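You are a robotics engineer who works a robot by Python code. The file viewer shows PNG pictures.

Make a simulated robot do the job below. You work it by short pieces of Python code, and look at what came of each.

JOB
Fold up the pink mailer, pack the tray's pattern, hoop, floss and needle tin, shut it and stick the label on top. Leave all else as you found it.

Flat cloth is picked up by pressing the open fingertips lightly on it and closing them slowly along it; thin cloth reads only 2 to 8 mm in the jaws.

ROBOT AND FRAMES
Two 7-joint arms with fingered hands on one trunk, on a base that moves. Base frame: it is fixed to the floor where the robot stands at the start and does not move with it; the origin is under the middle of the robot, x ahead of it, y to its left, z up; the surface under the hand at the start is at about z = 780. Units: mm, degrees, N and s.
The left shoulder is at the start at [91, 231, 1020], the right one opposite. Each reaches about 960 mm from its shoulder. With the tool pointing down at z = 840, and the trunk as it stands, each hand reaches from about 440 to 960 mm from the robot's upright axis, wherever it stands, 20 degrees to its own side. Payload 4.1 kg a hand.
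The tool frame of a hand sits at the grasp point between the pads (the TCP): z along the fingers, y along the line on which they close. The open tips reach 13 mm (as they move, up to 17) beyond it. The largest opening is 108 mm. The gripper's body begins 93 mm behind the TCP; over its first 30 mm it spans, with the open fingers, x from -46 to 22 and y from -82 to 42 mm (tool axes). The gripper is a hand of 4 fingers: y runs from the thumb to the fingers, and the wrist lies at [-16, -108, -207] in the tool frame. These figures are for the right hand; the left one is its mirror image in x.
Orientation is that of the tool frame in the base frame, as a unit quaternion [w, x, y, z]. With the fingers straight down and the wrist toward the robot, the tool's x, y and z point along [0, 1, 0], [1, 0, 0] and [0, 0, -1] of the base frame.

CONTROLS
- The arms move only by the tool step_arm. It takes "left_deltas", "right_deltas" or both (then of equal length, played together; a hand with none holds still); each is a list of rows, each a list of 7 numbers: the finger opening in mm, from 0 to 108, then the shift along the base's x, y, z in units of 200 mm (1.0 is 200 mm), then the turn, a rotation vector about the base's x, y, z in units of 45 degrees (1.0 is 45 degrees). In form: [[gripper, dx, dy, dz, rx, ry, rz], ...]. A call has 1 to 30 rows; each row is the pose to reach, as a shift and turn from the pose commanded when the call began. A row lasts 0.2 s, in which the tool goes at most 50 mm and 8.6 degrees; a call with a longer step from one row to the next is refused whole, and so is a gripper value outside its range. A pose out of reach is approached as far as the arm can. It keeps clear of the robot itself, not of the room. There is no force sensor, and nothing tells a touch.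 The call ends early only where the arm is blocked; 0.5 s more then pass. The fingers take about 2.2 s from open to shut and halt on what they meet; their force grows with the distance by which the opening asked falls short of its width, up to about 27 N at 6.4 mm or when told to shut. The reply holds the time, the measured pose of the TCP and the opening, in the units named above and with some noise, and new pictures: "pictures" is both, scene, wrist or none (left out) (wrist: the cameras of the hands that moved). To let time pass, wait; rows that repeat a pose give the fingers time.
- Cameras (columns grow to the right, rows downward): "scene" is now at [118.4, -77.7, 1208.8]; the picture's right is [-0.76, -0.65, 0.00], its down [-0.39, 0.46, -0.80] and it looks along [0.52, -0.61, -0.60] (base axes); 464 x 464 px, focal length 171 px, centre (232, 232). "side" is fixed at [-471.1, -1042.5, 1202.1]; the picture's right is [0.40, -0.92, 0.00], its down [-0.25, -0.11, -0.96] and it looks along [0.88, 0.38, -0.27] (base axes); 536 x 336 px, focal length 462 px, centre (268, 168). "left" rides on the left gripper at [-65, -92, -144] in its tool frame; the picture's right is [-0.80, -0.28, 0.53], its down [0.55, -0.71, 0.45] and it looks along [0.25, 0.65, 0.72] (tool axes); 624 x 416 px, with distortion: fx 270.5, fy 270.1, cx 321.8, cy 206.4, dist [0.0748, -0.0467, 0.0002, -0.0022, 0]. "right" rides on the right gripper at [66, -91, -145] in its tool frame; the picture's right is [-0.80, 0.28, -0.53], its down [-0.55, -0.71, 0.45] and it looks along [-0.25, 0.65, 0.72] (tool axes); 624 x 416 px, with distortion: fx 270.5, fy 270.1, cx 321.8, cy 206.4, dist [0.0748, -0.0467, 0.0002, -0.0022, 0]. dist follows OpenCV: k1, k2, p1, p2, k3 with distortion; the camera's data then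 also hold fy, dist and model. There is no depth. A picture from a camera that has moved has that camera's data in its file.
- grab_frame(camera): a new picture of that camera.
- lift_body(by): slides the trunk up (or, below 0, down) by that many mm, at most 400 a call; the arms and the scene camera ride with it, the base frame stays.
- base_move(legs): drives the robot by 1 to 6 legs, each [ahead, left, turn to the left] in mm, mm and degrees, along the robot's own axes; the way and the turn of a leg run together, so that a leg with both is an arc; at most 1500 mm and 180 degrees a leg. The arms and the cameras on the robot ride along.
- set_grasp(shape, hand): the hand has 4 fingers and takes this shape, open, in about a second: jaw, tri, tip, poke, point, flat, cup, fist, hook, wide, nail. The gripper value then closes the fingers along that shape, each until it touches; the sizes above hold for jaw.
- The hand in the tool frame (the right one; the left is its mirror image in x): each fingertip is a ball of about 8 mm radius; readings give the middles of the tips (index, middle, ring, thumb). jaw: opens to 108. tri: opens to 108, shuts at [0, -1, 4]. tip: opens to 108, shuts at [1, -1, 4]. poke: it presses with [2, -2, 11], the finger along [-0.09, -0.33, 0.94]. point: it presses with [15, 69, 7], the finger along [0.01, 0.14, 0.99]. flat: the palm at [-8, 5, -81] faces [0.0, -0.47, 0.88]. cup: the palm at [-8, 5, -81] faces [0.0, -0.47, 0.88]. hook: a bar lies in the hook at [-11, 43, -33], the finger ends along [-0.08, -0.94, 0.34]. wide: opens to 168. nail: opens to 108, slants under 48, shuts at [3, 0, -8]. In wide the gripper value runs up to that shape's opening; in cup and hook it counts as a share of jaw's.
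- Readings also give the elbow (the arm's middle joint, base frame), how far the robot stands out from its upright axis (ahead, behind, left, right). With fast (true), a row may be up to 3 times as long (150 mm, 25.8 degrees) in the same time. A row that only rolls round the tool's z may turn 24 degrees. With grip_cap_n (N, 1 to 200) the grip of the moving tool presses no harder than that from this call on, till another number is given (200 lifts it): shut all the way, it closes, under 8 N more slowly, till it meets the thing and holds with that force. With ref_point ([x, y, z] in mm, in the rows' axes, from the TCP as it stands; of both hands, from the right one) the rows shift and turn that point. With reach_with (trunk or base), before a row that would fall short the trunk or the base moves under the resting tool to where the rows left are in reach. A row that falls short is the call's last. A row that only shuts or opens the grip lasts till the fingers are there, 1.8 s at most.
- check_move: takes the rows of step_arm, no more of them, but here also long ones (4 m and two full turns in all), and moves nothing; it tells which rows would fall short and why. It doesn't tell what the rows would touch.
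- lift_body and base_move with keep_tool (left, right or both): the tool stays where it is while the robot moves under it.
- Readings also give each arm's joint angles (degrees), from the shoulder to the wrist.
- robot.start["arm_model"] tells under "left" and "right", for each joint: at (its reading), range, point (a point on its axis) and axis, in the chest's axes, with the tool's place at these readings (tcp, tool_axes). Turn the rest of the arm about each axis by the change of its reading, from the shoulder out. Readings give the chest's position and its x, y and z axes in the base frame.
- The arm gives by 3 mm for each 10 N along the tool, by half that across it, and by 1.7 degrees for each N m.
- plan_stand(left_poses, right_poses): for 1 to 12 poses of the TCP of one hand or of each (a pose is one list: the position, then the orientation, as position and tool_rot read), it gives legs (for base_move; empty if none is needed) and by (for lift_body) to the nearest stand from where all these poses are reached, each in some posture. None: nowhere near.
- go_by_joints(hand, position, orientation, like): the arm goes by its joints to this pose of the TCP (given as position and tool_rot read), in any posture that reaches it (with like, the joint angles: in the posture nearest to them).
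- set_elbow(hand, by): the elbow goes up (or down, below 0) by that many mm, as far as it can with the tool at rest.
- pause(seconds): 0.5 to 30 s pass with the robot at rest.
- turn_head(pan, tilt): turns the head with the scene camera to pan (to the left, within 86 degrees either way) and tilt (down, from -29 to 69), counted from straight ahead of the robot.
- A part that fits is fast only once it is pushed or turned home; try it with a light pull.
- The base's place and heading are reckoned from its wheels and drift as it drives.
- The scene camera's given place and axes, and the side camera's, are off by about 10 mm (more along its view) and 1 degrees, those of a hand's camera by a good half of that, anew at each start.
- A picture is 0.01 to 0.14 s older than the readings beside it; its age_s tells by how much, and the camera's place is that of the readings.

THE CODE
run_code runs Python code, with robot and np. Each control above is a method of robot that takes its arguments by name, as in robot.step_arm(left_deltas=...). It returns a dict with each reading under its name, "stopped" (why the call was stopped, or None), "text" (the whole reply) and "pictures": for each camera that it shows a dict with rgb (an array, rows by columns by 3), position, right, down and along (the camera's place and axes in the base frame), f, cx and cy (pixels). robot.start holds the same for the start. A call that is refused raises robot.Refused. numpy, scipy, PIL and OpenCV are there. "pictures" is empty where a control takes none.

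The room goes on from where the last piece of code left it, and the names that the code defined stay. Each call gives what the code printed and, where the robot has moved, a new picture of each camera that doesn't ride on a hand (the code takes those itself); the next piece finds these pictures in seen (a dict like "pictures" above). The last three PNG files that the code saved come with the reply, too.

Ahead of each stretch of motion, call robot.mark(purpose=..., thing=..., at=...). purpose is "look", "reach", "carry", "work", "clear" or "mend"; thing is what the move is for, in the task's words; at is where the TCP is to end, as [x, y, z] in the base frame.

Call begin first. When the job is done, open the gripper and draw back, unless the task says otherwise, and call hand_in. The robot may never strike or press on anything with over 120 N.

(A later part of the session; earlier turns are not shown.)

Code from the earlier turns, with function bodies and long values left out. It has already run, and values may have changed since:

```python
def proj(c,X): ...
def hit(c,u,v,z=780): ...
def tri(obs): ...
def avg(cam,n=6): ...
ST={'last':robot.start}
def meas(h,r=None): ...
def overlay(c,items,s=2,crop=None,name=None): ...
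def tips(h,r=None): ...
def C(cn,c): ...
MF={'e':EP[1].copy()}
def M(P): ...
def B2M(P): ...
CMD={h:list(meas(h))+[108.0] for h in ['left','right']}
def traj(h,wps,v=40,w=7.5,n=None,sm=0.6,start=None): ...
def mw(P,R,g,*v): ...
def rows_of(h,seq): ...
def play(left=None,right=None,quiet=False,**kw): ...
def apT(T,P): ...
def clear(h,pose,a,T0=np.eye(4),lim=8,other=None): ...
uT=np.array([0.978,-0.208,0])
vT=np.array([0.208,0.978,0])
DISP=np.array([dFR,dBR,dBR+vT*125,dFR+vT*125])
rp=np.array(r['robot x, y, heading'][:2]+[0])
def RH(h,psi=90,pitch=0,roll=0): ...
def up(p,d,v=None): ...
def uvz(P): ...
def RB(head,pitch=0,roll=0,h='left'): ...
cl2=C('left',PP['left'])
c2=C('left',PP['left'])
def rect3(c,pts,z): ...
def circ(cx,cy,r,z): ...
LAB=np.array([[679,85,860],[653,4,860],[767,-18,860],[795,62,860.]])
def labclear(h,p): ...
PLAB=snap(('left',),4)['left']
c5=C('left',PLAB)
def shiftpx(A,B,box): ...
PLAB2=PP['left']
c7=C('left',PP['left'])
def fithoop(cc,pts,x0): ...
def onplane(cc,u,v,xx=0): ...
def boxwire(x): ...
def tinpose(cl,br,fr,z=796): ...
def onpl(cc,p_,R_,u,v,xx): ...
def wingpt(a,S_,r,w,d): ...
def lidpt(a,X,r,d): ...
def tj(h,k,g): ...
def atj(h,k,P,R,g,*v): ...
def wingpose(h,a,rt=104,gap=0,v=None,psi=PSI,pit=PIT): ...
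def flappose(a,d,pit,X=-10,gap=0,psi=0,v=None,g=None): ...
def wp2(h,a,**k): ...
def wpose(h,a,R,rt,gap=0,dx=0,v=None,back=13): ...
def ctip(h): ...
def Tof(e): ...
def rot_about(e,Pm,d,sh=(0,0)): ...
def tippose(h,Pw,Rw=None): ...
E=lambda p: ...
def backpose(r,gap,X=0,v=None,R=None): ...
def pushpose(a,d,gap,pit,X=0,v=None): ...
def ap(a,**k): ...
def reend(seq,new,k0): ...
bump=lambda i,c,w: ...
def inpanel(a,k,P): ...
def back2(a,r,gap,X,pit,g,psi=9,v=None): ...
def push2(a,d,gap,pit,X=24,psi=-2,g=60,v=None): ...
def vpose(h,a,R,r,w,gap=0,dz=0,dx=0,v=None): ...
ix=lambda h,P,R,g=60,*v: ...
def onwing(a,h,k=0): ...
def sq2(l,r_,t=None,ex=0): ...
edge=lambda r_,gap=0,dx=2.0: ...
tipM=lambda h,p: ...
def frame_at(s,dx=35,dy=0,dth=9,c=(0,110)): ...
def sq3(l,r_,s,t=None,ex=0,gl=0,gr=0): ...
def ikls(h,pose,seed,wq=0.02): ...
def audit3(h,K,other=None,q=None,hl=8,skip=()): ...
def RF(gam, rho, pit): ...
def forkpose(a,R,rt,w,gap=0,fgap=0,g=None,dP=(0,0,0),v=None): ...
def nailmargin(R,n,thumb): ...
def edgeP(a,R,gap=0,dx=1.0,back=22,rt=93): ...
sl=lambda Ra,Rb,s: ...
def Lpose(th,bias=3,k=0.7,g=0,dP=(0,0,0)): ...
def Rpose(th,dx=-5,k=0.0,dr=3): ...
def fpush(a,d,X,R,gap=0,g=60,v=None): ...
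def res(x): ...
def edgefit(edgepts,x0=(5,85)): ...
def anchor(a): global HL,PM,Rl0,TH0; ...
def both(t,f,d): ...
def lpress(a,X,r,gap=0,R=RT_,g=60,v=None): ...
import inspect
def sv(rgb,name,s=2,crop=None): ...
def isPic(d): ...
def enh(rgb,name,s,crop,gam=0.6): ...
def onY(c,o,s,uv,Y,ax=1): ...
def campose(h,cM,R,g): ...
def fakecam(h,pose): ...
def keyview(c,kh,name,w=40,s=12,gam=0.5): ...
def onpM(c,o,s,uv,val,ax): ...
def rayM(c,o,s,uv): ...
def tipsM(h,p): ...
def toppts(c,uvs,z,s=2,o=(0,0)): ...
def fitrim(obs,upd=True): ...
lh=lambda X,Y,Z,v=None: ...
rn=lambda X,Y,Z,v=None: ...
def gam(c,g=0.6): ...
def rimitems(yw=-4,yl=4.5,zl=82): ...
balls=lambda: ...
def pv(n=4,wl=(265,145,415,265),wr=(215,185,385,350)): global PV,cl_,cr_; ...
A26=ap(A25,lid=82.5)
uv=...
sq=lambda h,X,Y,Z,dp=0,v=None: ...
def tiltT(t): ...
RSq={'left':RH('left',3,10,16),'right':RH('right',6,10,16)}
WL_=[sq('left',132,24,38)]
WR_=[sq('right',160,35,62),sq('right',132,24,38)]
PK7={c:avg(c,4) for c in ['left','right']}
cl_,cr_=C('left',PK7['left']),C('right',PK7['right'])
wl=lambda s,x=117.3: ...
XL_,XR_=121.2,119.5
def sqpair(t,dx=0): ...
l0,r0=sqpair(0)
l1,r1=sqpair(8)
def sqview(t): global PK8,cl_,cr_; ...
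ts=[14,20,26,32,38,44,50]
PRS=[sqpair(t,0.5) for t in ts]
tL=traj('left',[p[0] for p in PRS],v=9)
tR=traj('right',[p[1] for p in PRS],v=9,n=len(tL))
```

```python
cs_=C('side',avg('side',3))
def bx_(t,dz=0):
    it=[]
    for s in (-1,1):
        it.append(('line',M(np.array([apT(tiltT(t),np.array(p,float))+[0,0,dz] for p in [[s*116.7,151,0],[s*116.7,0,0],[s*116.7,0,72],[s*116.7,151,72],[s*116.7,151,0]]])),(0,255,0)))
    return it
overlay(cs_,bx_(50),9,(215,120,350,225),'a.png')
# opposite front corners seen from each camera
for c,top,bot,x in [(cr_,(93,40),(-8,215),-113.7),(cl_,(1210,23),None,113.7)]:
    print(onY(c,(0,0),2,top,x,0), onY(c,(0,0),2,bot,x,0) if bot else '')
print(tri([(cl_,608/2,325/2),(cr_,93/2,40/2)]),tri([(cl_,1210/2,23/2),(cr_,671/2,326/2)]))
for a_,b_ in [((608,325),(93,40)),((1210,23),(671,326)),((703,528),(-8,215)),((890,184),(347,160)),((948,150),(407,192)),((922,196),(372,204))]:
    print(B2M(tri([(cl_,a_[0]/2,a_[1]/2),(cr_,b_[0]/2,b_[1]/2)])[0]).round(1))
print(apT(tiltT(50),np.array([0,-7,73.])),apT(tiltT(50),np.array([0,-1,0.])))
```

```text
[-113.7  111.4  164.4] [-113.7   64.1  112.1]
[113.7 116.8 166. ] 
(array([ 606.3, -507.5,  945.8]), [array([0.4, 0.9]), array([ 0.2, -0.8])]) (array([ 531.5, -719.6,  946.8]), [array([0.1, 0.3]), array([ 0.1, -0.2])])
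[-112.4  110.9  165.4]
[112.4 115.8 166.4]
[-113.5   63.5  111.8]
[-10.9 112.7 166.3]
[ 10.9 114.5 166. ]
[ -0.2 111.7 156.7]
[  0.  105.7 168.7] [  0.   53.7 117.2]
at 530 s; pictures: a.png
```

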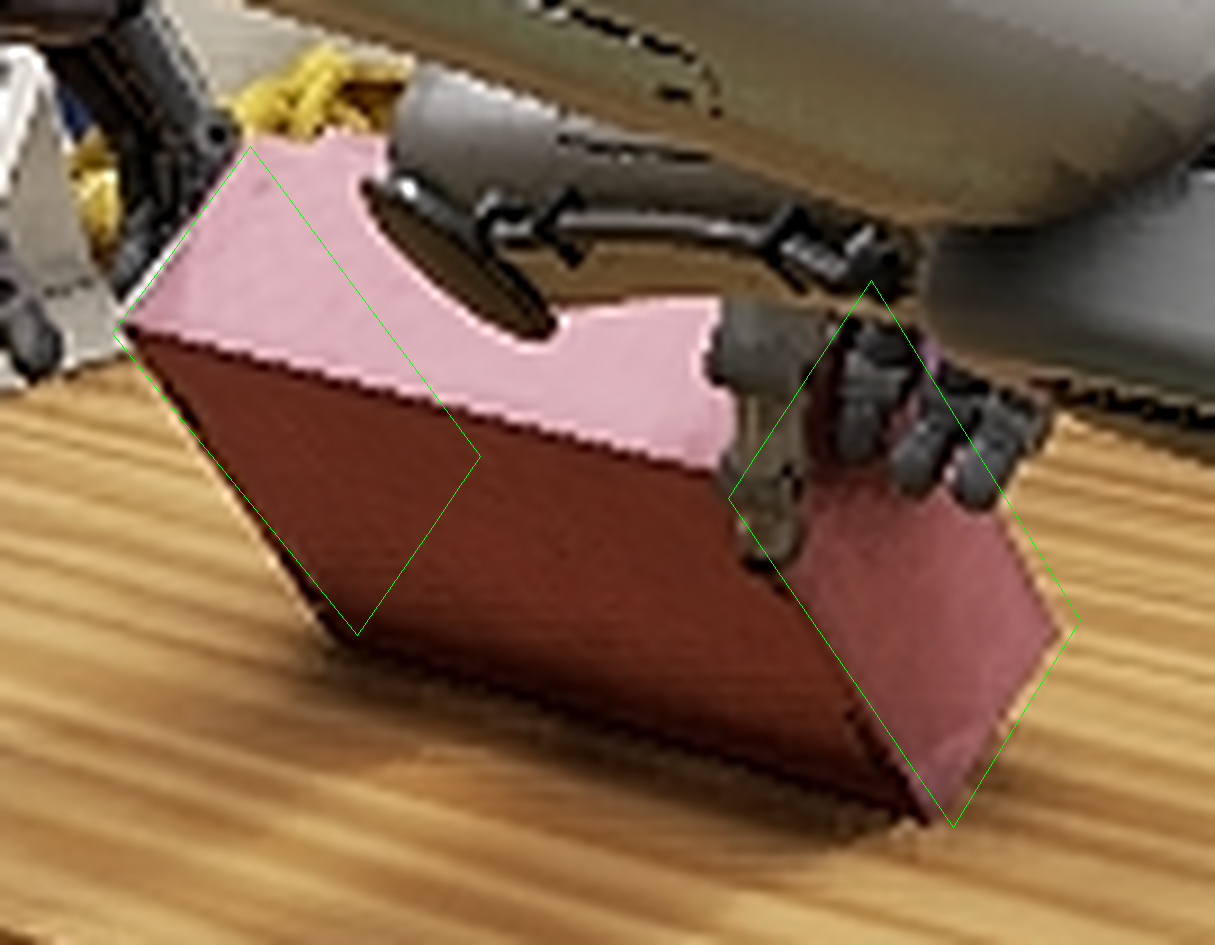

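```python
ts=[44,38,32,26,20,14,8,3,0.7]
PRS=[sqpair(t,0.5) for t in ts]
vv=[14]*7+[8,5]
tL=traj('left',[p[0]+(v,) for p,v in zip(PRS,vv)]); tR=traj('right',[p[1]+(v,) for p,v in zip(PRS,vv)],n=len(tL))
play(left=tL,right=tR)
sqview(0)
PK8={c:avg(c,8) for c in ['left','right']}; cl_,cr_=C('left',PK8['left']),C('right',PK8['right'])
u,v=proj(cr_,M((104,2,80))).round().astype(int); A_=np.array(gam(cr_,0.42)['rgb'])[v-32:v+32,u-32:u+32]; crR=(u-32,v-32)
u,v=proj(cl_,M((-104,2,80))).round().astype(int); B_=np.array(gam(cl_,0.42)['rgb'])[v-32:v+32,u-32:u+32]; crL=(u-32,v-32)
sv(np.hstack([B_,A_]),'c.png',11); print(crL,crR,B2M(cl_['position']),B2M(cr_['position']))
```

```text
left M [-133.4   -3.3   37.9] err [-0.7 -0.   1.3] rot 1.1 gap 39.0 q [31, 34, -48, 105, 17, -56, 60] elb [-413. -413.  167.]
right M [136.6   1.9  38.5] err [4.2 1.1 1.4] rot 0.5 gap 38.8 q [36, 54, -66, 112, 8, -50, 91] elb [ 504. -311.  259.]
[array([-122.9,   22.4,   40.4]), array([124.6,  27.8,  42.2])] [[-8.7, 26.2, 4.3], [8.8, 27.2, 3.5]]
(np.int64(302), np.int64(159)) (np.int64(268), np.int64(159)) [-112.6 -120.   175.4] [ 124.6 -122.2  179.8]
at 533 s; pictures: scene, side, a.png, b.png, c.png
```

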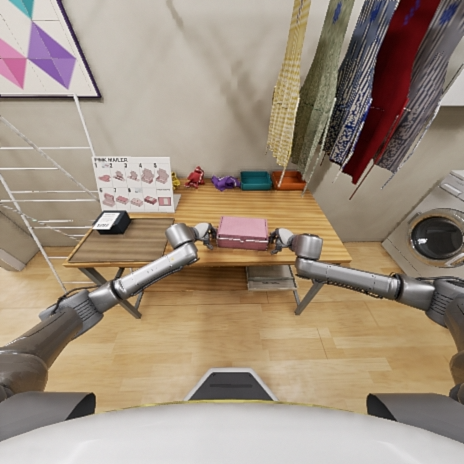

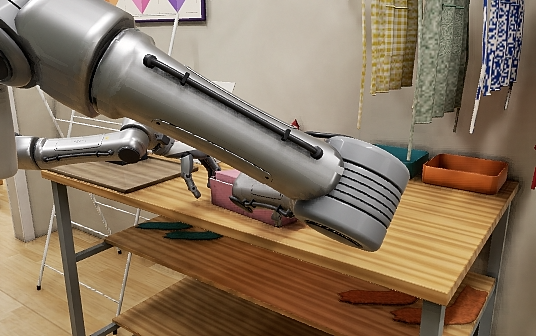

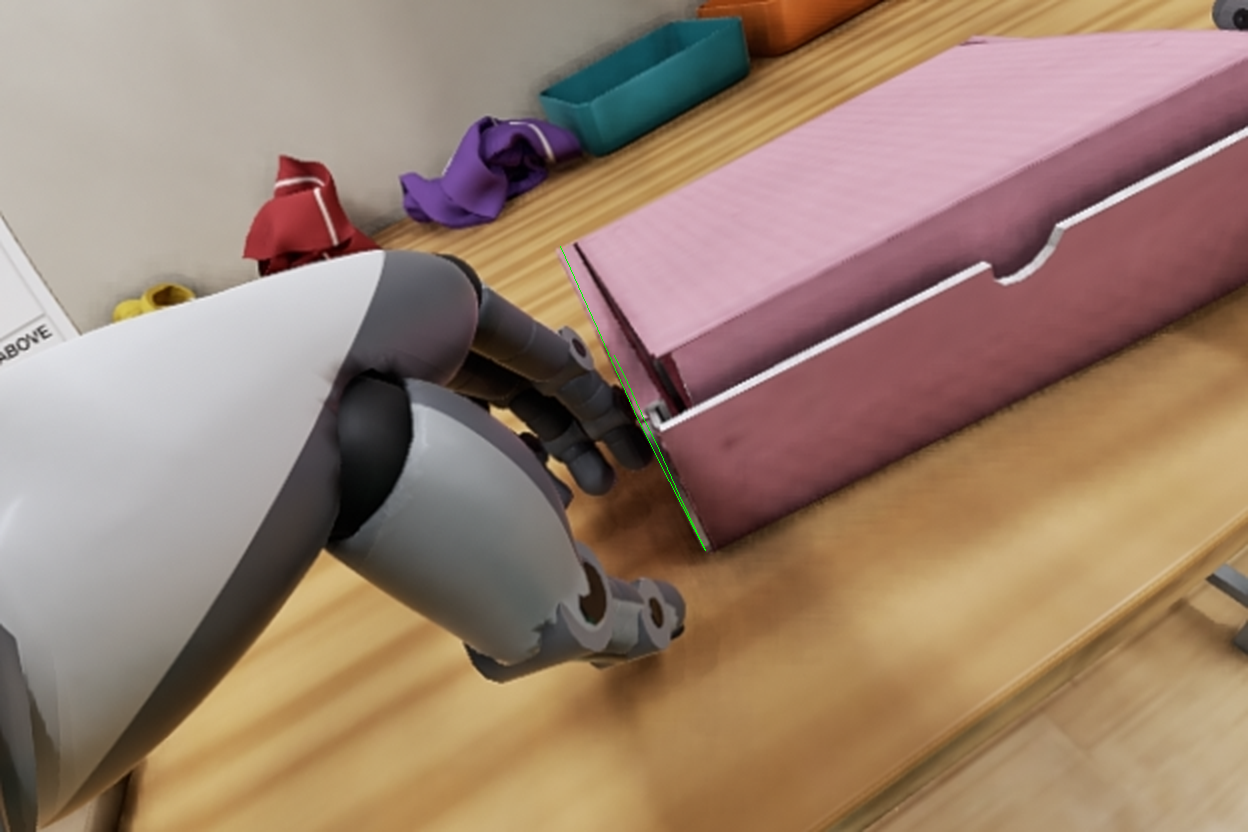

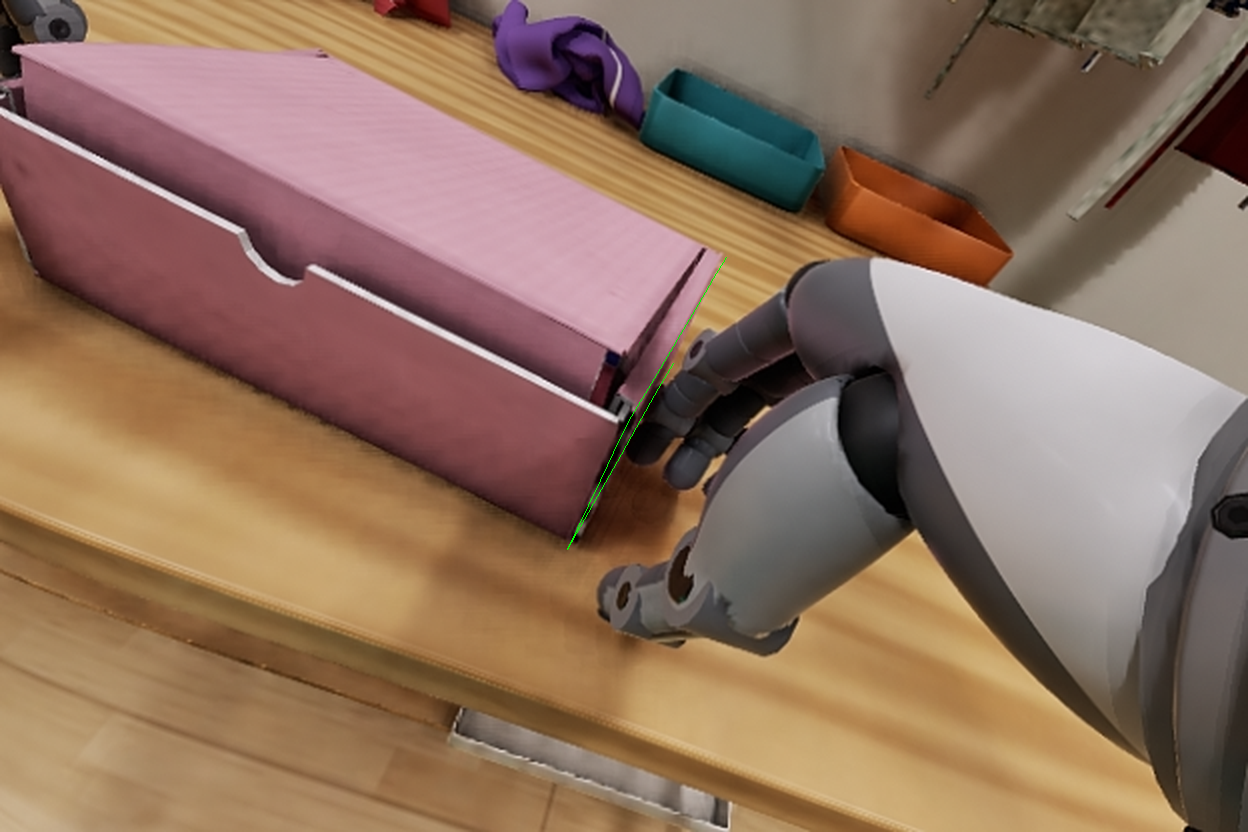

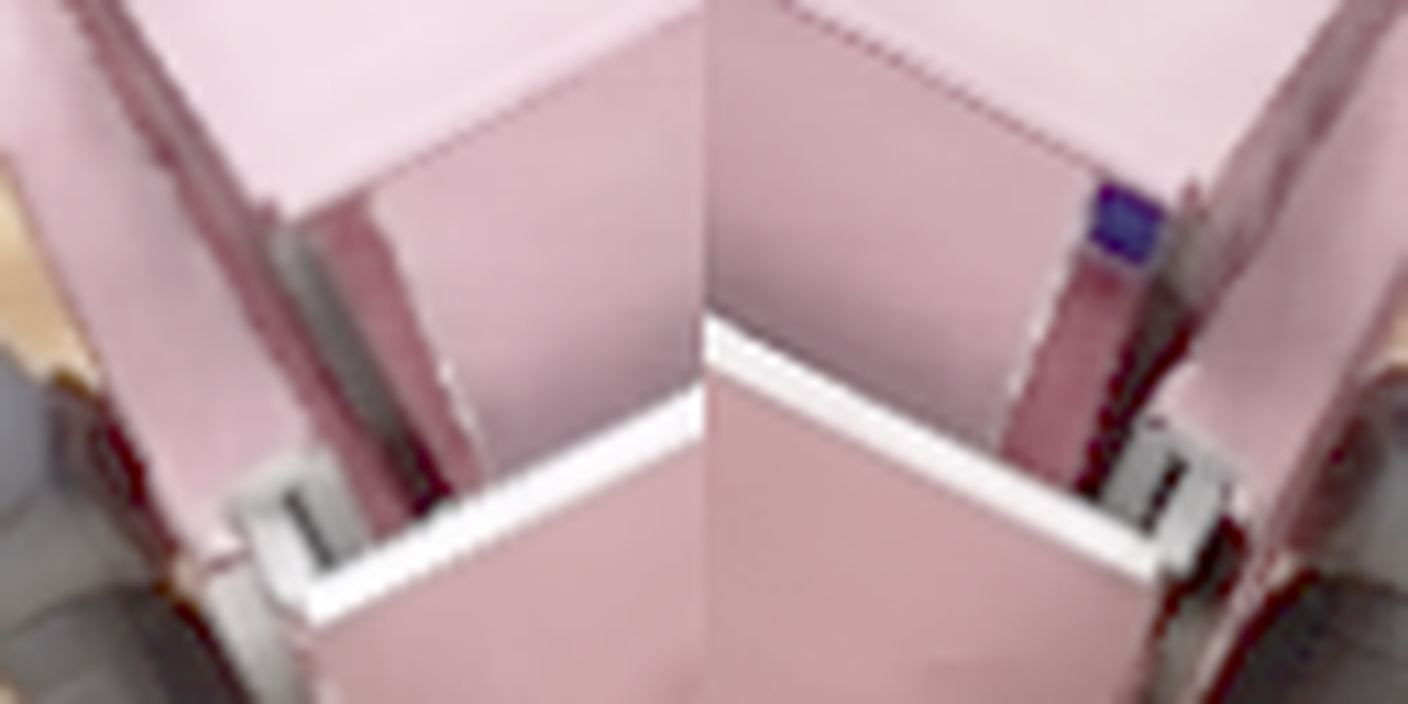

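```python
print('tin front',onY(cr_,crR,11,(1118-704,258),12,2),'top of view',onY(cr_,crR,11,(1130-704,195),12,2),'floor from',onY(cr_,crR,11,(1040-704,465),2,2))
print('left floor',onY(cl_,crL,11,(335,215),2,2),onY(cl_,crL,11,(460,480),2,2))
print('refs R',onY(cr_,crR,11,(1160-704,585),73,2),onY(cr_,crR,11,(1190-704,195),106,0),'L',onY(cl_,crL,11,(310,625),73,2),onY(cl_,crL,11,(268,212),-106,0))
print('rear',onY(cl_,(0,0),2,(556,249),73,2),onY(cr_,(0,0),2,(723,254),73,2))
for a_,b_ in [((989,264),(243,229)),((1061,226),(309,267)),((655,358),(14,47))]:
    print(B2M(tri([(cl_,a_[0]/2,a_[1]/2),(cr_,b_[0]/2,b_[1]/2)])[0]).round(1))
```

```text
tin front [ 89.5 103.2  12. ] top of view [ 86.8 113.2  12. ] floor from [93.2 83.   2. ]
left floor [-92. 123.   2.] [-94.7  78.5   2. ]
refs R [114.8  -3.1  73. ] [106.   12.8  85.5] L [-112.4   -7.8   73. ] [-106.    -9.4   98.3]
rear [-119.2  146.5   73. ] [114.3 149.2  73. ]
[-9.4 -3.6 72.6]
[12.7 -3.6 72.5]
[-104.7    5.2   87.4]
at 533 s; pictures: none, as the robot has not moved
```

```python
e=MF['e']; sh=M([1.5,0,0]); MF['e']=np.array([sh[0],sh[1],e[2]+0.5])
cA,cB=C('left',PLAB),C('left',PLAB2)
print(np.abs(cA['position']-c5['position']).max(),np.abs(cB['position']-c7['position']).max())
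for nm,a_,b_ in [('FL',(681,303),(825,159)),('FR',(897,441),(1147,406)),('lipL',(716,232),(898,60))]:
    X,r=tri([(cA,a_[0]/2,a_[1]/2),(cB,b_[0]/2,b_[1]/2)]); print(nm,X.round(1),uvz(X),r)
for z in [858,860,862]:
    print(z,[uvz(hit(cA,u/2,v/2,z))[:2].tolist() for u,v in [(681,303),(897,441),(945,0),(1248,8),(1052,381),(1081,343),(716,232)]],[uvz(hit(cB,u/2,v/2,z))[:2].tolist() for u,v in [(825,159),(1147,406)]])
print([uvz(p) for p in LAB]); print(DISP if np.size(DISP)<30 else np.shape(DISP))
PS2={'scene':avg('scene',8)}; cs_=C('scene',PS2['scene'])
overlay(cs_,[('line',np.vstack([LAB,LAB[:1]]),(0,255,0))],16,(85,200,140,245),'a.png')
overlay(C('left',cl2),[('line',np.vstack([LAB,LAB[:1]]),(0,255,0))],2,None,'b.png') if False else None
overlay(c2,[('line',np.vstack([LAB,LAB[:1]]),(0,255,0))],8,(160,40,340,170),'b.png');
```

```text
0.0 0.0
FL [681.   97.1 852. ] [645.8 236.6 852. ] [array([0.5, 0.1]), array([-0.6, -0.3])]
FR [662.2  16.8 855.5] [644.1 154.2 855.5] [array([0.6, 1.5]), array([-0.3, -2.5])]
lipL [706.9 100.6 853.9] [670.4 245.4 853.9] [array([-0.1, -0. ]), array([0.1, 0.1])]
858 [[644.3, 230.1], [643.9, 153.6], [758.3, 232.4], [761.1, 159.4], [667.6, 140.9], [676.1, 141.8], [668.5, 240.1]] [[643.4, 228.5], [642.7, 152.8]]
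860 [[643.8, 227.7], [643.4, 152.8], [755.6, 230.0], [758.4, 158.4], [666.7, 140.2], [675.1, 141.1], [667.5, 237.6]] [[642.6, 225.9], [641.9, 152.1]]
862 [[643.3, 225.4], [642.9, 151.9], [753.0, 227.7], [755.7, 157.4], [665.8, 139.6], [674.0, 140.4], [666.6, 235.0]] [[641.7, 223.3], [641.1, 151.4]]
[array([646.4, 224.4, 860. ]), array([637.8, 139.7, 860. ]), array([753.9, 141.9, 860. ]), array([764.6, 226. , 860. ])]
[[703.4  -0.7 865. ]
 [796.2 -34.1 865. ]
 [822.2  88.1 865. ]
 [729.4 121.5 865. ]]
at 533 s; pictures: a.png, b.png
```

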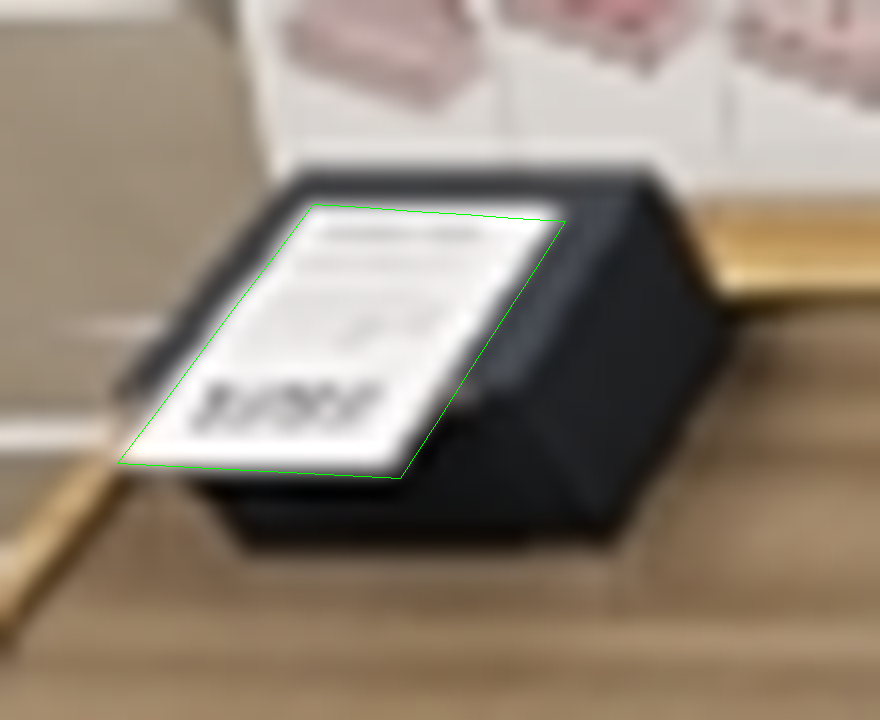

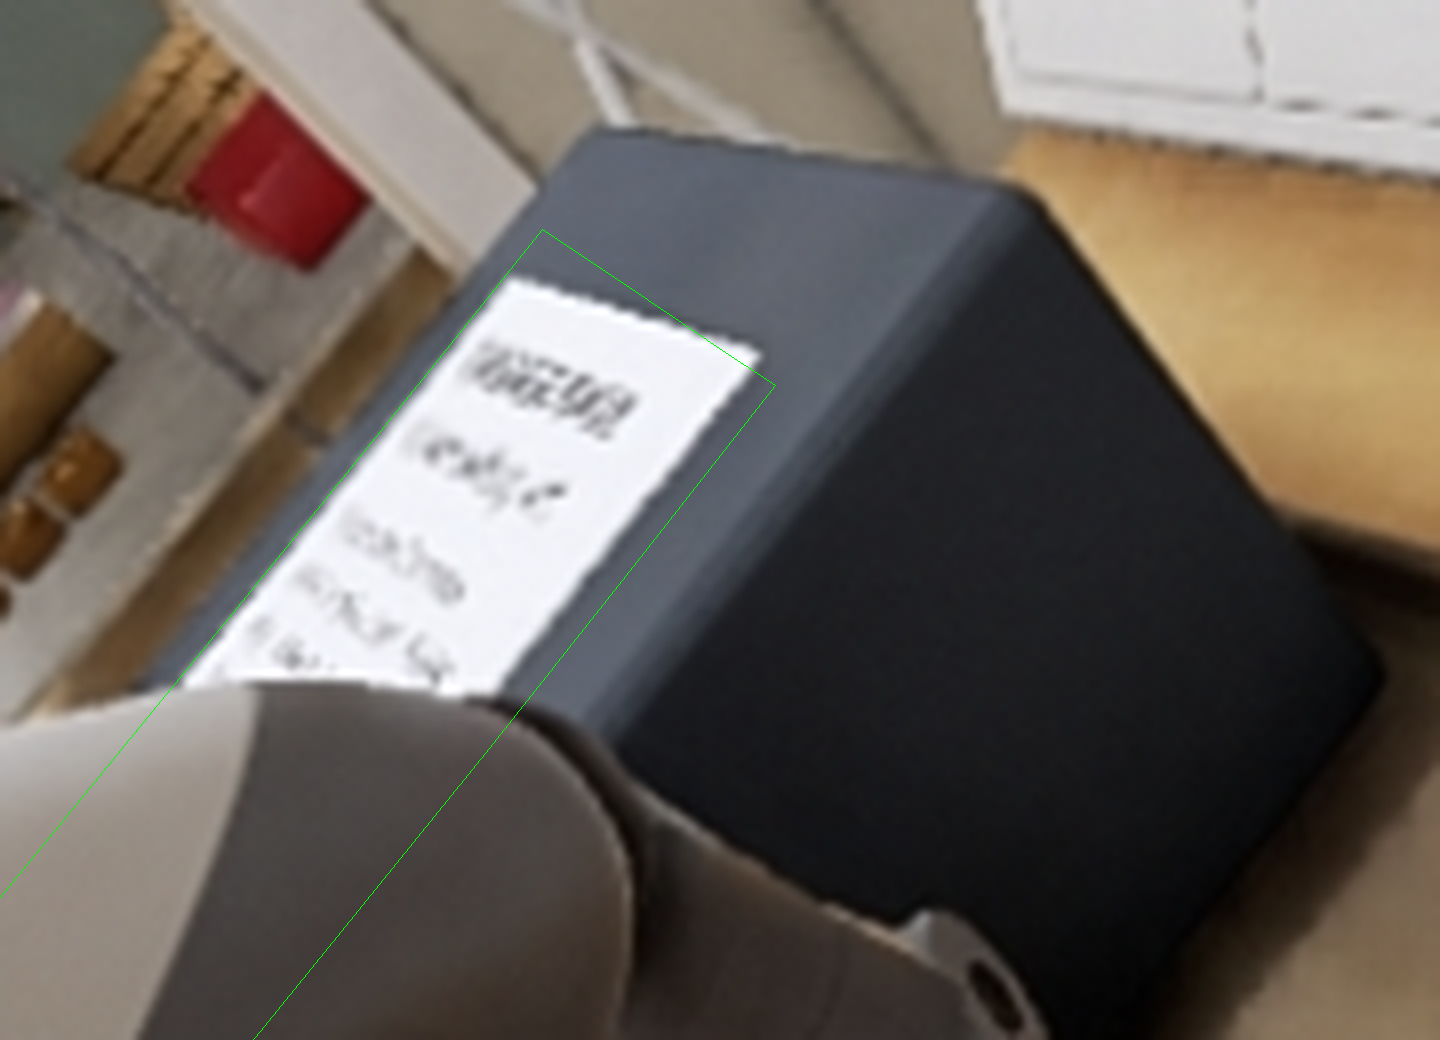

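```python
ZL=858.; HL_=-10.8
LAB=np.array([uv(644,230,ZL),uv(644,153.5,ZL),uv(759,156,ZL),uv(759,232.5,ZL)])
RP_=RH('right',14,46)
rp=lambda X,Y,Z,v=None: atj('right','middle',(X,Y,Z),RP_,60,*([v] if v else []))
A27=ap(A26,lid=82.7,f=87)
WR_=[up(CMD['right'],(13,0,2),8),mw((140,-12,85),RH('right',9,24,10),50),mw((75,-15,92),RH('right',12,40,2),60),rp(3,22,106,18),rp(3,23,93,8)]
pView=(uv(592,192,890),RB(HL_,64,0),36)
WL_=[up(CMD['left'],(-13,0,2),8),(uv(590,-230,885),RB(-20,24,8),38),(uv(575,20,905),RB(-14,50,0),36),pView]
tR=traj('right',WR_,v=28); tL=traj('left',WL_,v=42); print(len(tR),len(tL))
audit3('right',[(p,A27) for p in tR],hl=10)
ql=audit3('left',[(p,A27) for p in tL[::2]+[tL[-1]]],hl=10)
pG=(uv(659,192,ZL+1)-RB(HL_,71,0)@np.array([0,-0.5,3.5]),RB(HL_,71,0),30)
audit3('left',[(pG,A27)],q=ql); print(labclear('left',pG))
print(robot.check_move(left_deltas=rows_of('left',tL+[pG]))['text'])
```

```text
Traceback (most recent call last):
  File "code365", line 2, in <module>
    LAB=np.array([uv(644,230,ZL),uv(644,153.5,ZL),uv(759,156,ZL),uv(759,232.5,ZL)])
                  ~~^^^^^^^^^^^^
TypeError: 'tuple' object is not callable
at 533 s; pictures: none, as the robot has not moved
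```

```python
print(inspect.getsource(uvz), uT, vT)
def uv(u,v,z): return u*np.array([uT[0],uT[1],0])+v*np.array([vT[0],vT[1],0])+np.array([0,0,z])
print(uvz(uv(644,230,858)))
ZL=858.; HL_=-10.8
LAB=np.array([uv(644,230,ZL),uv(644,153.5,ZL),uv(759,156,ZL),uv(759,232.5,ZL)])
RP_=RH('right',14,46)
rp=lambda X,Y,Z,v=None: atj('right','middle',(X,Y,Z),RP_,60,*([v] if v else []))
A27=ap(A26,lid=82.7,f=87)
WR_=[up(CMD['right'],(13,0,2),8),mw((140,-12,85),RH('right',9,24,10),50),mw((75,-15,92),RH('right',12,40,2),60),rp(3,22,106,18),rp(3,23,95,8)]
pView=(uv(592,192,890),RB(HL_,64,0),36)
WL_=[up(CMD['left'],(-13,0,2),8),(uv(590,-230,885),RB(-20,24,8),38),(uv(575,20,905),RB(-14,50,0),36),pView]
tR=traj('right',WR_,v=28); tL=traj('left',WL_,v=42); print(len(tR),len(tL))
audit3('right',[(p,A27) for p in tR],hl=10)
ql=audit3('left',[(p,A27) for p in tL[::2]+[tL[-1]]],hl=10)
pG=(uv(659,192,ZL+1)-RB(HL_,71,0)@np.array([0,-0.5,3.5]),RB(HL_,71,0),30)
audit3('left',[(pG,A27)],q=ql); print(labclear('left',pG))
print(robot.check_move(left_deltas=rows_of('left',tL+[pG]))['text'])
```

```text
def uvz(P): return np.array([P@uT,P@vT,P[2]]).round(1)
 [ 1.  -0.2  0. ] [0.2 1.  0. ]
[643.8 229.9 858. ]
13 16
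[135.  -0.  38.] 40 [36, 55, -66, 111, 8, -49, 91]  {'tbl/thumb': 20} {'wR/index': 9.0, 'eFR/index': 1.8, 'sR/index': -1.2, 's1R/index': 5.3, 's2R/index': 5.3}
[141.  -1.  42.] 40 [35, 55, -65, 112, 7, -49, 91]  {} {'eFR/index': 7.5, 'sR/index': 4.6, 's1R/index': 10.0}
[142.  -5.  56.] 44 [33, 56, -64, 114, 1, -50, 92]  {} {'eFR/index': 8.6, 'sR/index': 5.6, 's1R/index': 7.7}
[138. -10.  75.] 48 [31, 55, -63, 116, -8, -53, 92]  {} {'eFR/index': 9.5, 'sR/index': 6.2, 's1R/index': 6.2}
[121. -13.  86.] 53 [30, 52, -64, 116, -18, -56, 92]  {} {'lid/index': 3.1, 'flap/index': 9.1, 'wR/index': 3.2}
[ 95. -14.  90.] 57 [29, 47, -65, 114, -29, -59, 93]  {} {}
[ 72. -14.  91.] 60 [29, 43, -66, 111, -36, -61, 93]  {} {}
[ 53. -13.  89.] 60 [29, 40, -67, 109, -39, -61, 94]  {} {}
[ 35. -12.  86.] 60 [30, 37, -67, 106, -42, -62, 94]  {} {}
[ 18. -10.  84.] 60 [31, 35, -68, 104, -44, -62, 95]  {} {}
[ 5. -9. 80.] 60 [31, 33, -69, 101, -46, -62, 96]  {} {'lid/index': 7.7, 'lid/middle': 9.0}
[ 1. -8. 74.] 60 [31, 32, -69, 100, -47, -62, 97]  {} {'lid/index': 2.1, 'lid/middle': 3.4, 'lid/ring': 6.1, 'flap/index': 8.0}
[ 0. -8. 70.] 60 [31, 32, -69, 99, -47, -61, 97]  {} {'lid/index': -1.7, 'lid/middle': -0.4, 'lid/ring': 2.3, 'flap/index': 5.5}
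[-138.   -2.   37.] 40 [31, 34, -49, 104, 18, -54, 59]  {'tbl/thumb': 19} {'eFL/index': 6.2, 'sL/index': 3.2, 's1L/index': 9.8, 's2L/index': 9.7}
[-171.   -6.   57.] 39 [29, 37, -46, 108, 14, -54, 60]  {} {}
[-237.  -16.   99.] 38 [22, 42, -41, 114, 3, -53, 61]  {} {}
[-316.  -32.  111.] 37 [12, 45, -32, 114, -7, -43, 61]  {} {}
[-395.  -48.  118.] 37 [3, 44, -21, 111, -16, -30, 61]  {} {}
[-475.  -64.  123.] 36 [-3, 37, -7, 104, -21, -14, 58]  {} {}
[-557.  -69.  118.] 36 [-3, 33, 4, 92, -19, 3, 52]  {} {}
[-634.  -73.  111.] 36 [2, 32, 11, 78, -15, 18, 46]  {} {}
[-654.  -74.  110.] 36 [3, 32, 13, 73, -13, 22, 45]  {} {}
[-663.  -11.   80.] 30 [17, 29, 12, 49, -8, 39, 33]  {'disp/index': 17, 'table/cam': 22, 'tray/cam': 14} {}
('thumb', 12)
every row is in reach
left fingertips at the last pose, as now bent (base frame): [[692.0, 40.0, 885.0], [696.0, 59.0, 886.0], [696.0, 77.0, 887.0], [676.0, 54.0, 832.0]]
at 533 s; pictures: scene, side
```

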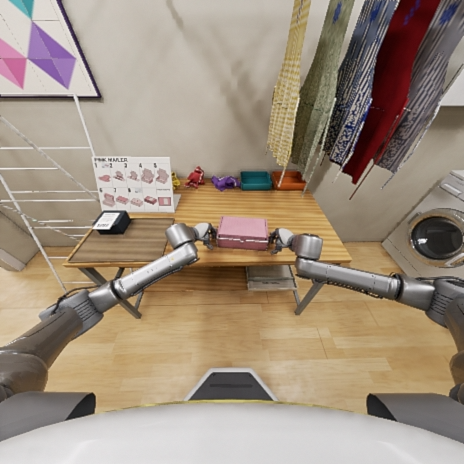

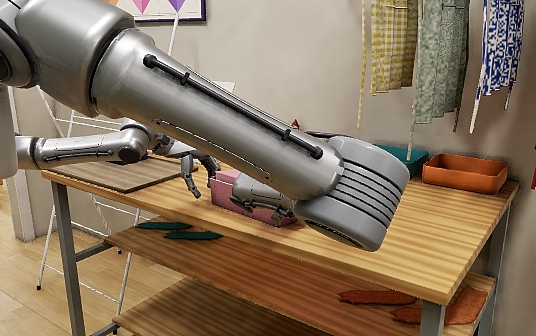

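```python
WR_=[up(CMD['right'],(15,0,2),8),mw((152,-14,92),RH('right',9,24,10),50),mw((85,-15,100),RH('right',12,40,2),60),rp(3,22,108,18),rp(3,23,95,8),rp(3,23,80,4.5)]
tR=traj('right',WR_,v=28); tL=traj('left',WL_,v=45); print(len(tR),len(tL))
print([min(clear('right',p,A27,lim=30).values(),default=30) for p in tR])
robot.mark(purpose='work',thing='lid of the pink mailer (press shut); the left hand goes to the label',at=WR_[-1][0].round().tolist())
play(left=tL,right=tR)
print([B2M(t).round(1) for t in tips('right')])
PF1={c:avg(c,4) for c in ['left','right']}; cl_,cr_=C('left',PF1['left']),C('right',PF1['right'])
sv(PF1['right']['rgb'],'a.png',2.6,(100,110,520,416))
overlay(cl_,[('line',np.vstack([LAB,LAB[:1]]),(0,255,0))],2,None,'b.png');
```

```text
18 15
[-1.3, 5.3, 10.4, 13.6, 16.9, 15.2, 21.3, 21.8, 19.5, 16.9, 14.3, 11.0, 5.2, -1.3, -6.3, -8.3, -9.0, -9.2]
left M [-656.2  -74.7  109.9] err [-1.9 -0.9  0.3] rot 0.5 gap 34.6 q [4, 30, 16, 72, -22, 24, 51] elb [-424. -574.  110.]
right M [ 0.6 -9.1 56.4] err [ 0.2 -1.3  1. ] rot 0.2 gap 60.8 q [29, 31, -68, 97, -49, -60, 98] elb [ 387. -330.  143.]
[array([-13.8,  18. ,  81. ]), array([ 3.1, 21.7, 80.8]), array([21.2, 23.7, 82.7]), array([ 10.5, -31.8,  27.6])]
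at 538 s; pictures: scene, side, a.png, b.png
```

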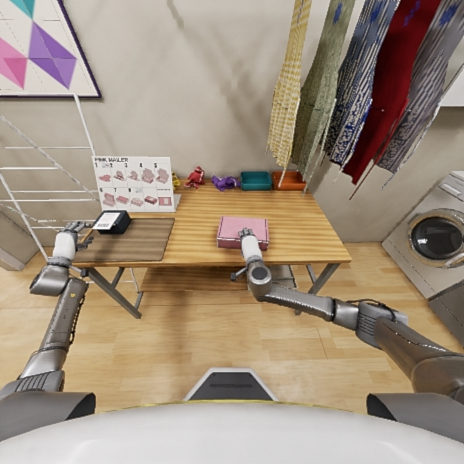

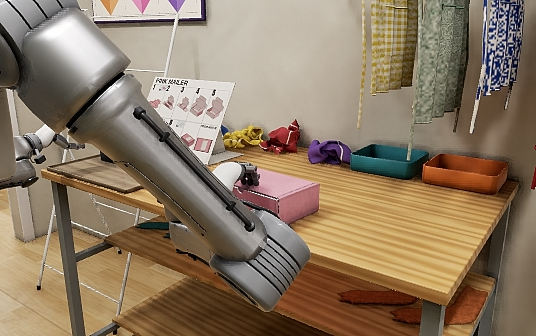

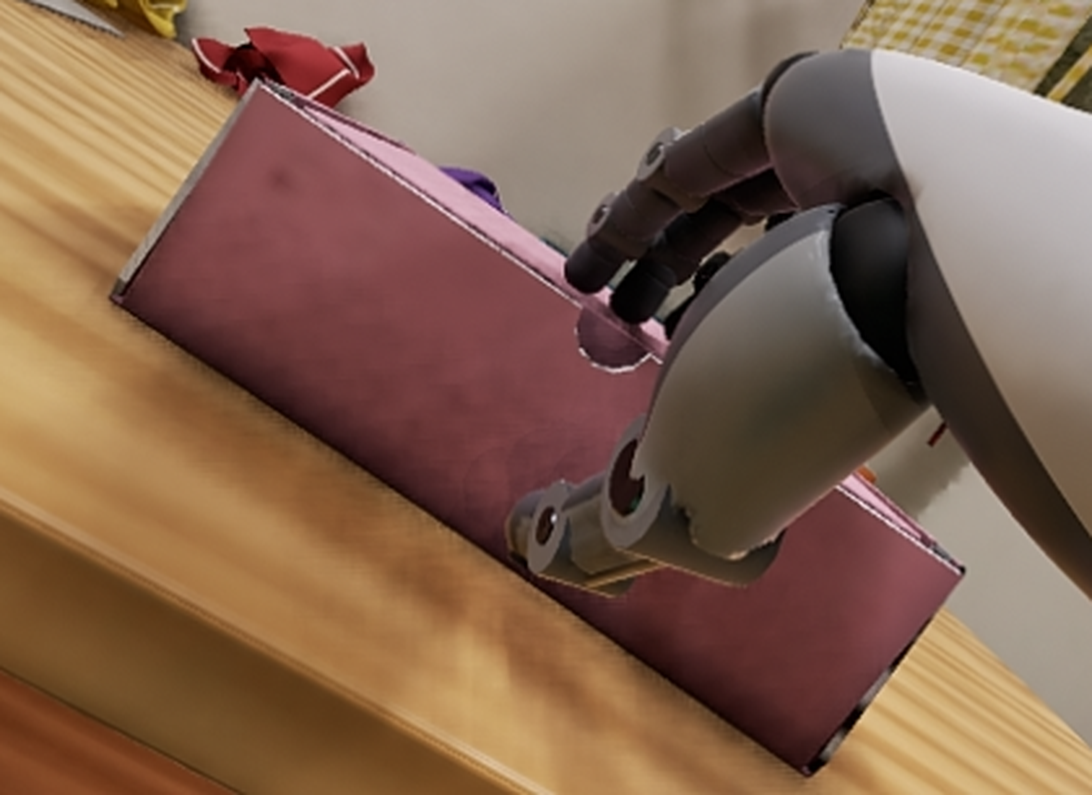

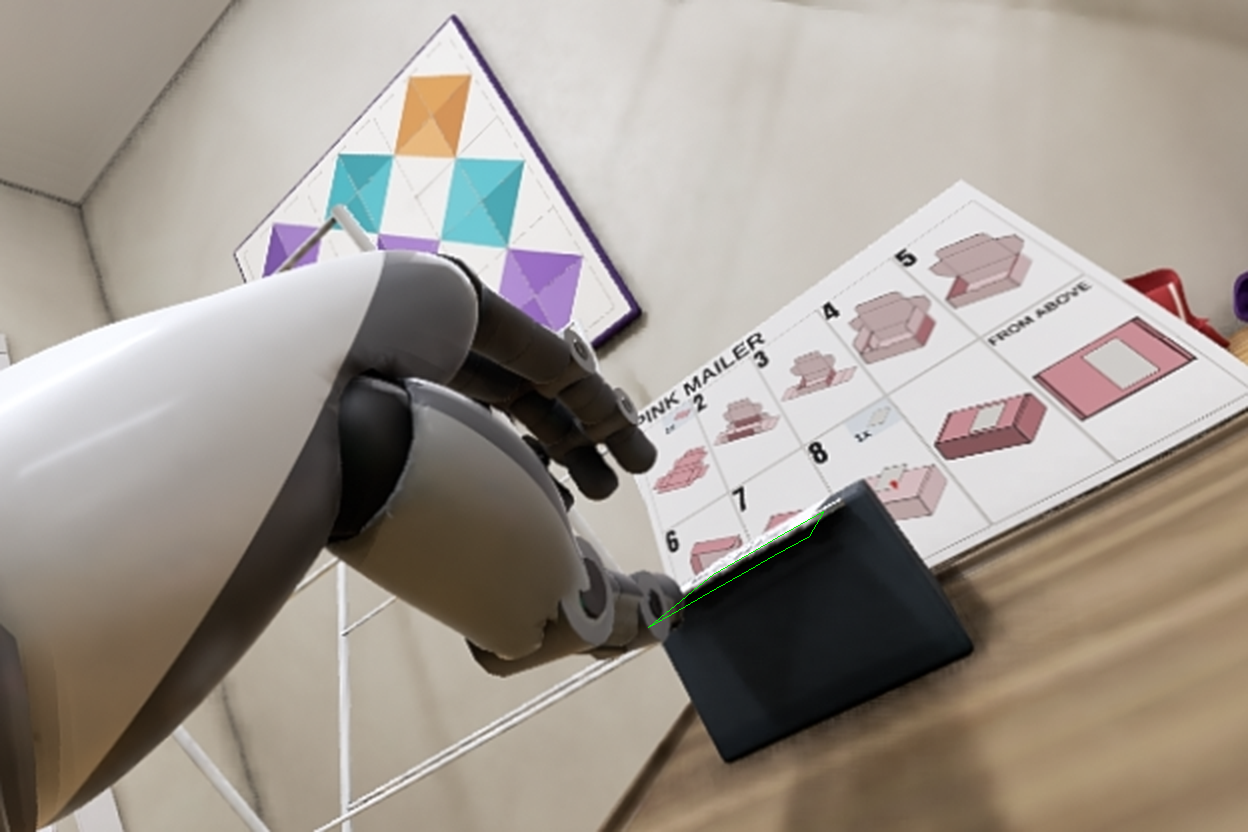

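```python
enh(cr_['rgb'],'a.png',12,(190,132,270,190),0.7)
overlay(gam(cl_,0.7),[('line',np.vstack([LAB,LAB[:1]]),(0,255,0))]+balls(),9,(315,225,455,335),'b.png')
print(uvz(cl_['position']))
enh(cr_['rgb'],'c.png',12,(405,285,480,345),0.7)
```

```text
[427.5 121.7 872.9]
at 538 s; pictures: a.png, b.png, c.png
```

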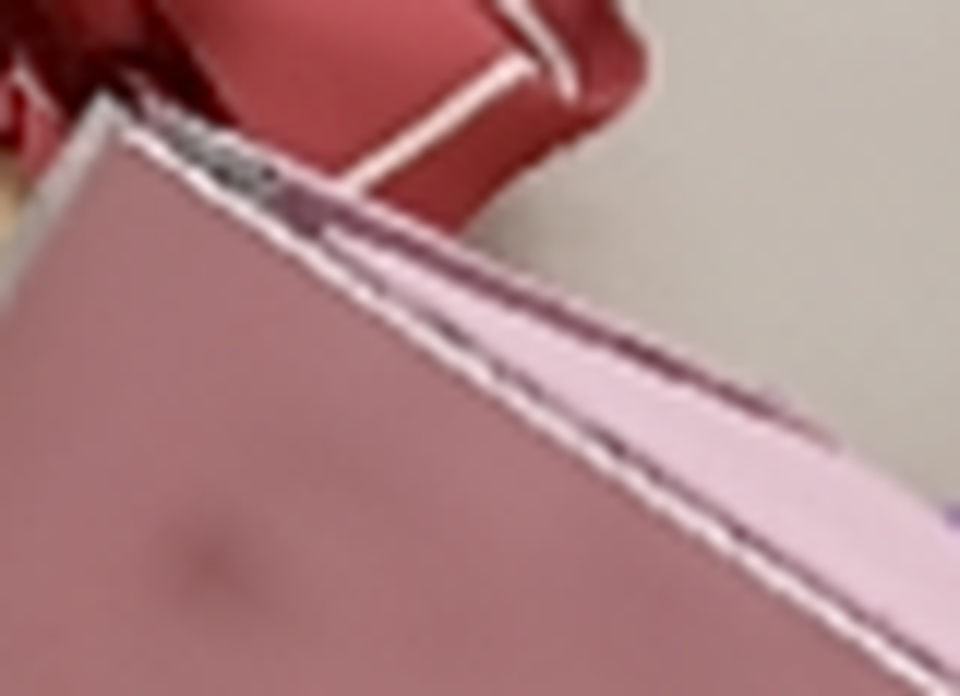

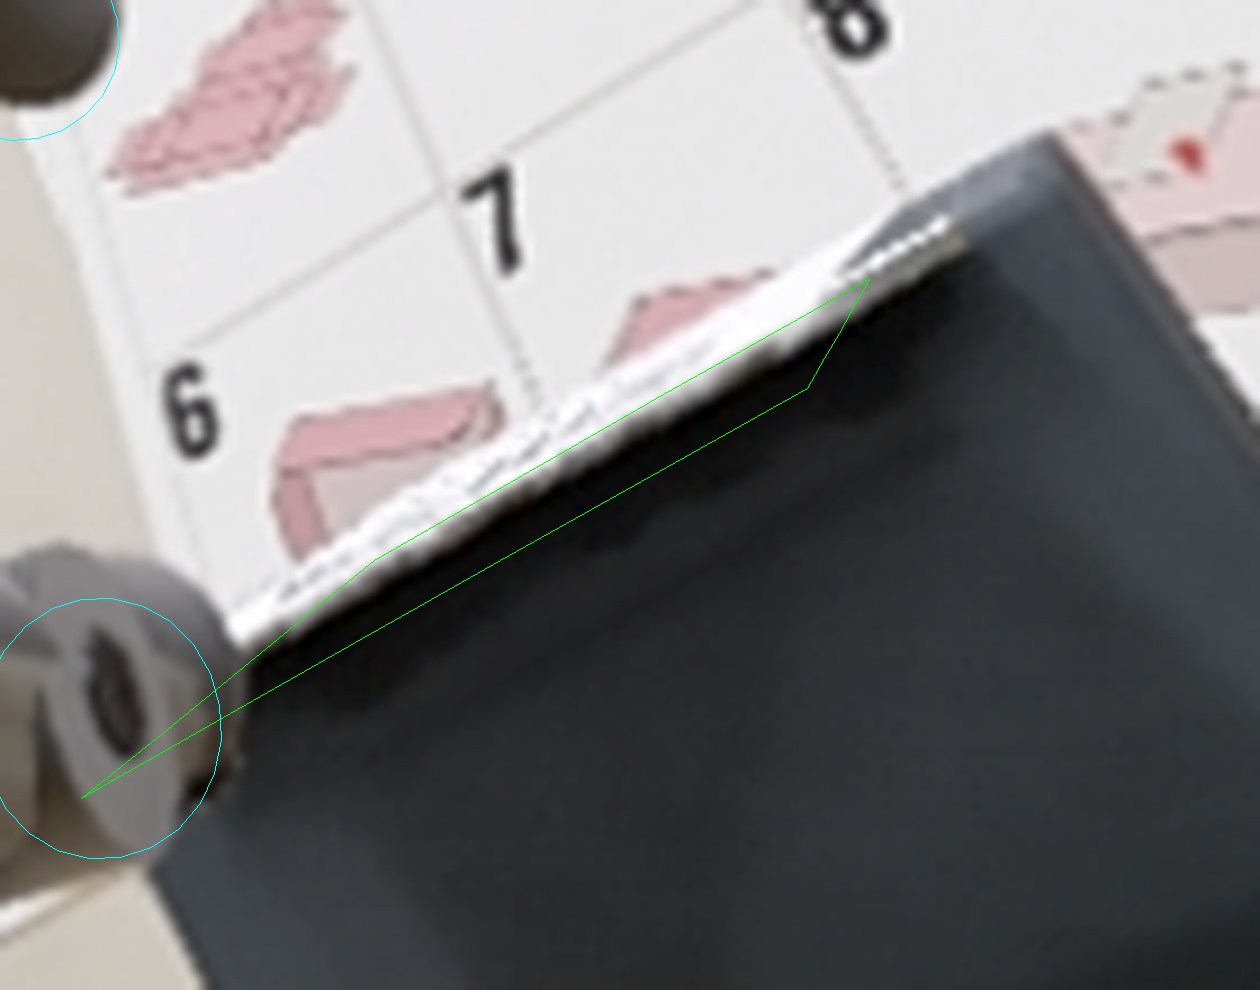

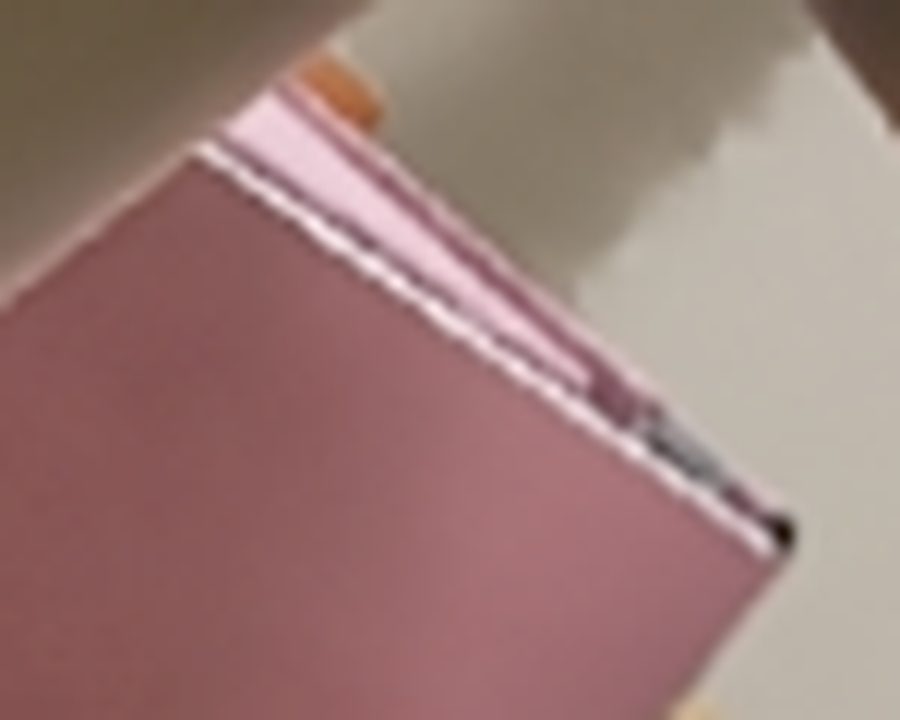

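```python
A28=ap(A27,lid=89.3)
RW_=RH('right',12,-10)
rw=lambda X,Y,Z,v=None,g=12: atj('right','middle',(X,Y,Z),RW_,g,*([v] if v else []))
print(tipsM('right',rw(10,128,80)))
pdn=up(CMD['right'],(0,0,-2.2))
tR0=[pdn,pdn]
WR_=[up(CMD['right'],(0,0,16),12),mw((10,10,125),RH('right',13,30),45),rw(25,115,160)]
tR=traj('right',WR_,v=26,start=pdn)
RG_=RB(HL_,71,0)
lg=lambda u,z,g=32,v=None,vv=192: (uv(u,vv,z)-RG_@np.array([0,-0.5,3.5]),RG_,g)+((v,) if v else ())
tL=traj('left',[lg(622,866,32,12),lg(640,863,32,8)],v=12,n=len(tR))
audit3('right',[(p,A28) for p in tR[::2]+[tR[-1]]],hl=10); audit3('left',[(tL[-1],A28)])
robot.mark(purpose='work',thing='lid of the pink mailer (press shut)',at=pdn[0].round().tolist())
play(right=tR0,quiet=True); print([B2M(t).round(1) for t in tips('right')][:2],meas('right')[0]-CMD['right'][0])
robot.mark(purpose='reach',thing='label',at=lg(659,863)[0].round().tolist())
play(left=tL,right=tR)
PF2={c:avg(c,5) for c in ['left','right']}; cl_,cr_=C('left',PF2['left']),C('right',PF2['right'])
sv(PF2['right']['rgb'],'a.png',2)
LAB2=LAB+[0,0,5]
overlay(gam(cl_,0.7),[('line',np.vstack([LAB2,LAB2[:1]]),(0,255,0))]+balls(),6,(255,180,465,350),'b.png'); print(uvz(cl_['position']),[uvz(t) for t in tips('left')])
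```

```text
{'index': array([ -8.4, 124.1,  80. ]), 'middle': array([ 10., 128.,  80.]), 'thumb': array([ 6.1, 98.4, 86.5])}
[ 0. -8. 59.] 60 [30, 31, -68, 97, -49, -59, 98]  {} {'lid/index': 1.6, 'lid/middle': 2.3, 'lid/ring': 4.8, 'flap/index': 9.6}
[ 4. -2. 89.] 55 [33, 33, -67, 104, -36, -63, 90]  {} {}
[ 10.  17. 126.] 43 [42, 35, -65, 111, -10, -72, 79]  {} {}
[ 13.  47. 142.] 31 [51, 35, -60, 107, 14, -76, 71]  {} {}
[ 16.  79. 156.] 20 [59, 33, -56, 96, 35, -80, 61]  {} {}
[ 18. 100. 166.] 12 [65, 30, -54, 84, 47, -83, 53]  {} {}
[ 18. 100. 166.] 12 [65, 30, -54, 84, 47, -83, 53]  {} {}
[-661.  -29.   84.] 32 [15, 27, 18, 53, -17, 39, 38]  {'disp/index': 35, 'table/cam': 36, 'tray/palm': 26} {}
[array([-14.8,  17.3,  77.4]), array([ 3.9, 21.6, 78.1])] [0.  0.1 1.4]
left M [-660.  -30.   83.] err [ 0.7 -0.6 -1.2] rot 0.6 gap 31.9 q [14, 26, 19, 53, -17, 38, 39] elb [-409. -503.  113.]
right M [ 19.3  99.3 164.3] err [ 1.3 -0.8 -2.1] rot 0.3 gap 13.0 q [64, 31, -55, 86, 47, -84, 55] elb [ 312. -179.  322.]
[474.7 122.3 826.9] [array([648.1, 182.5, 883.3]), array([647.6, 202.2, 884.4]), array([642.8, 219.9, 885.4]), array([630. , 193.2, 838.6])]
at 542 s; pictures: scene, side, a.png, b.png
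```

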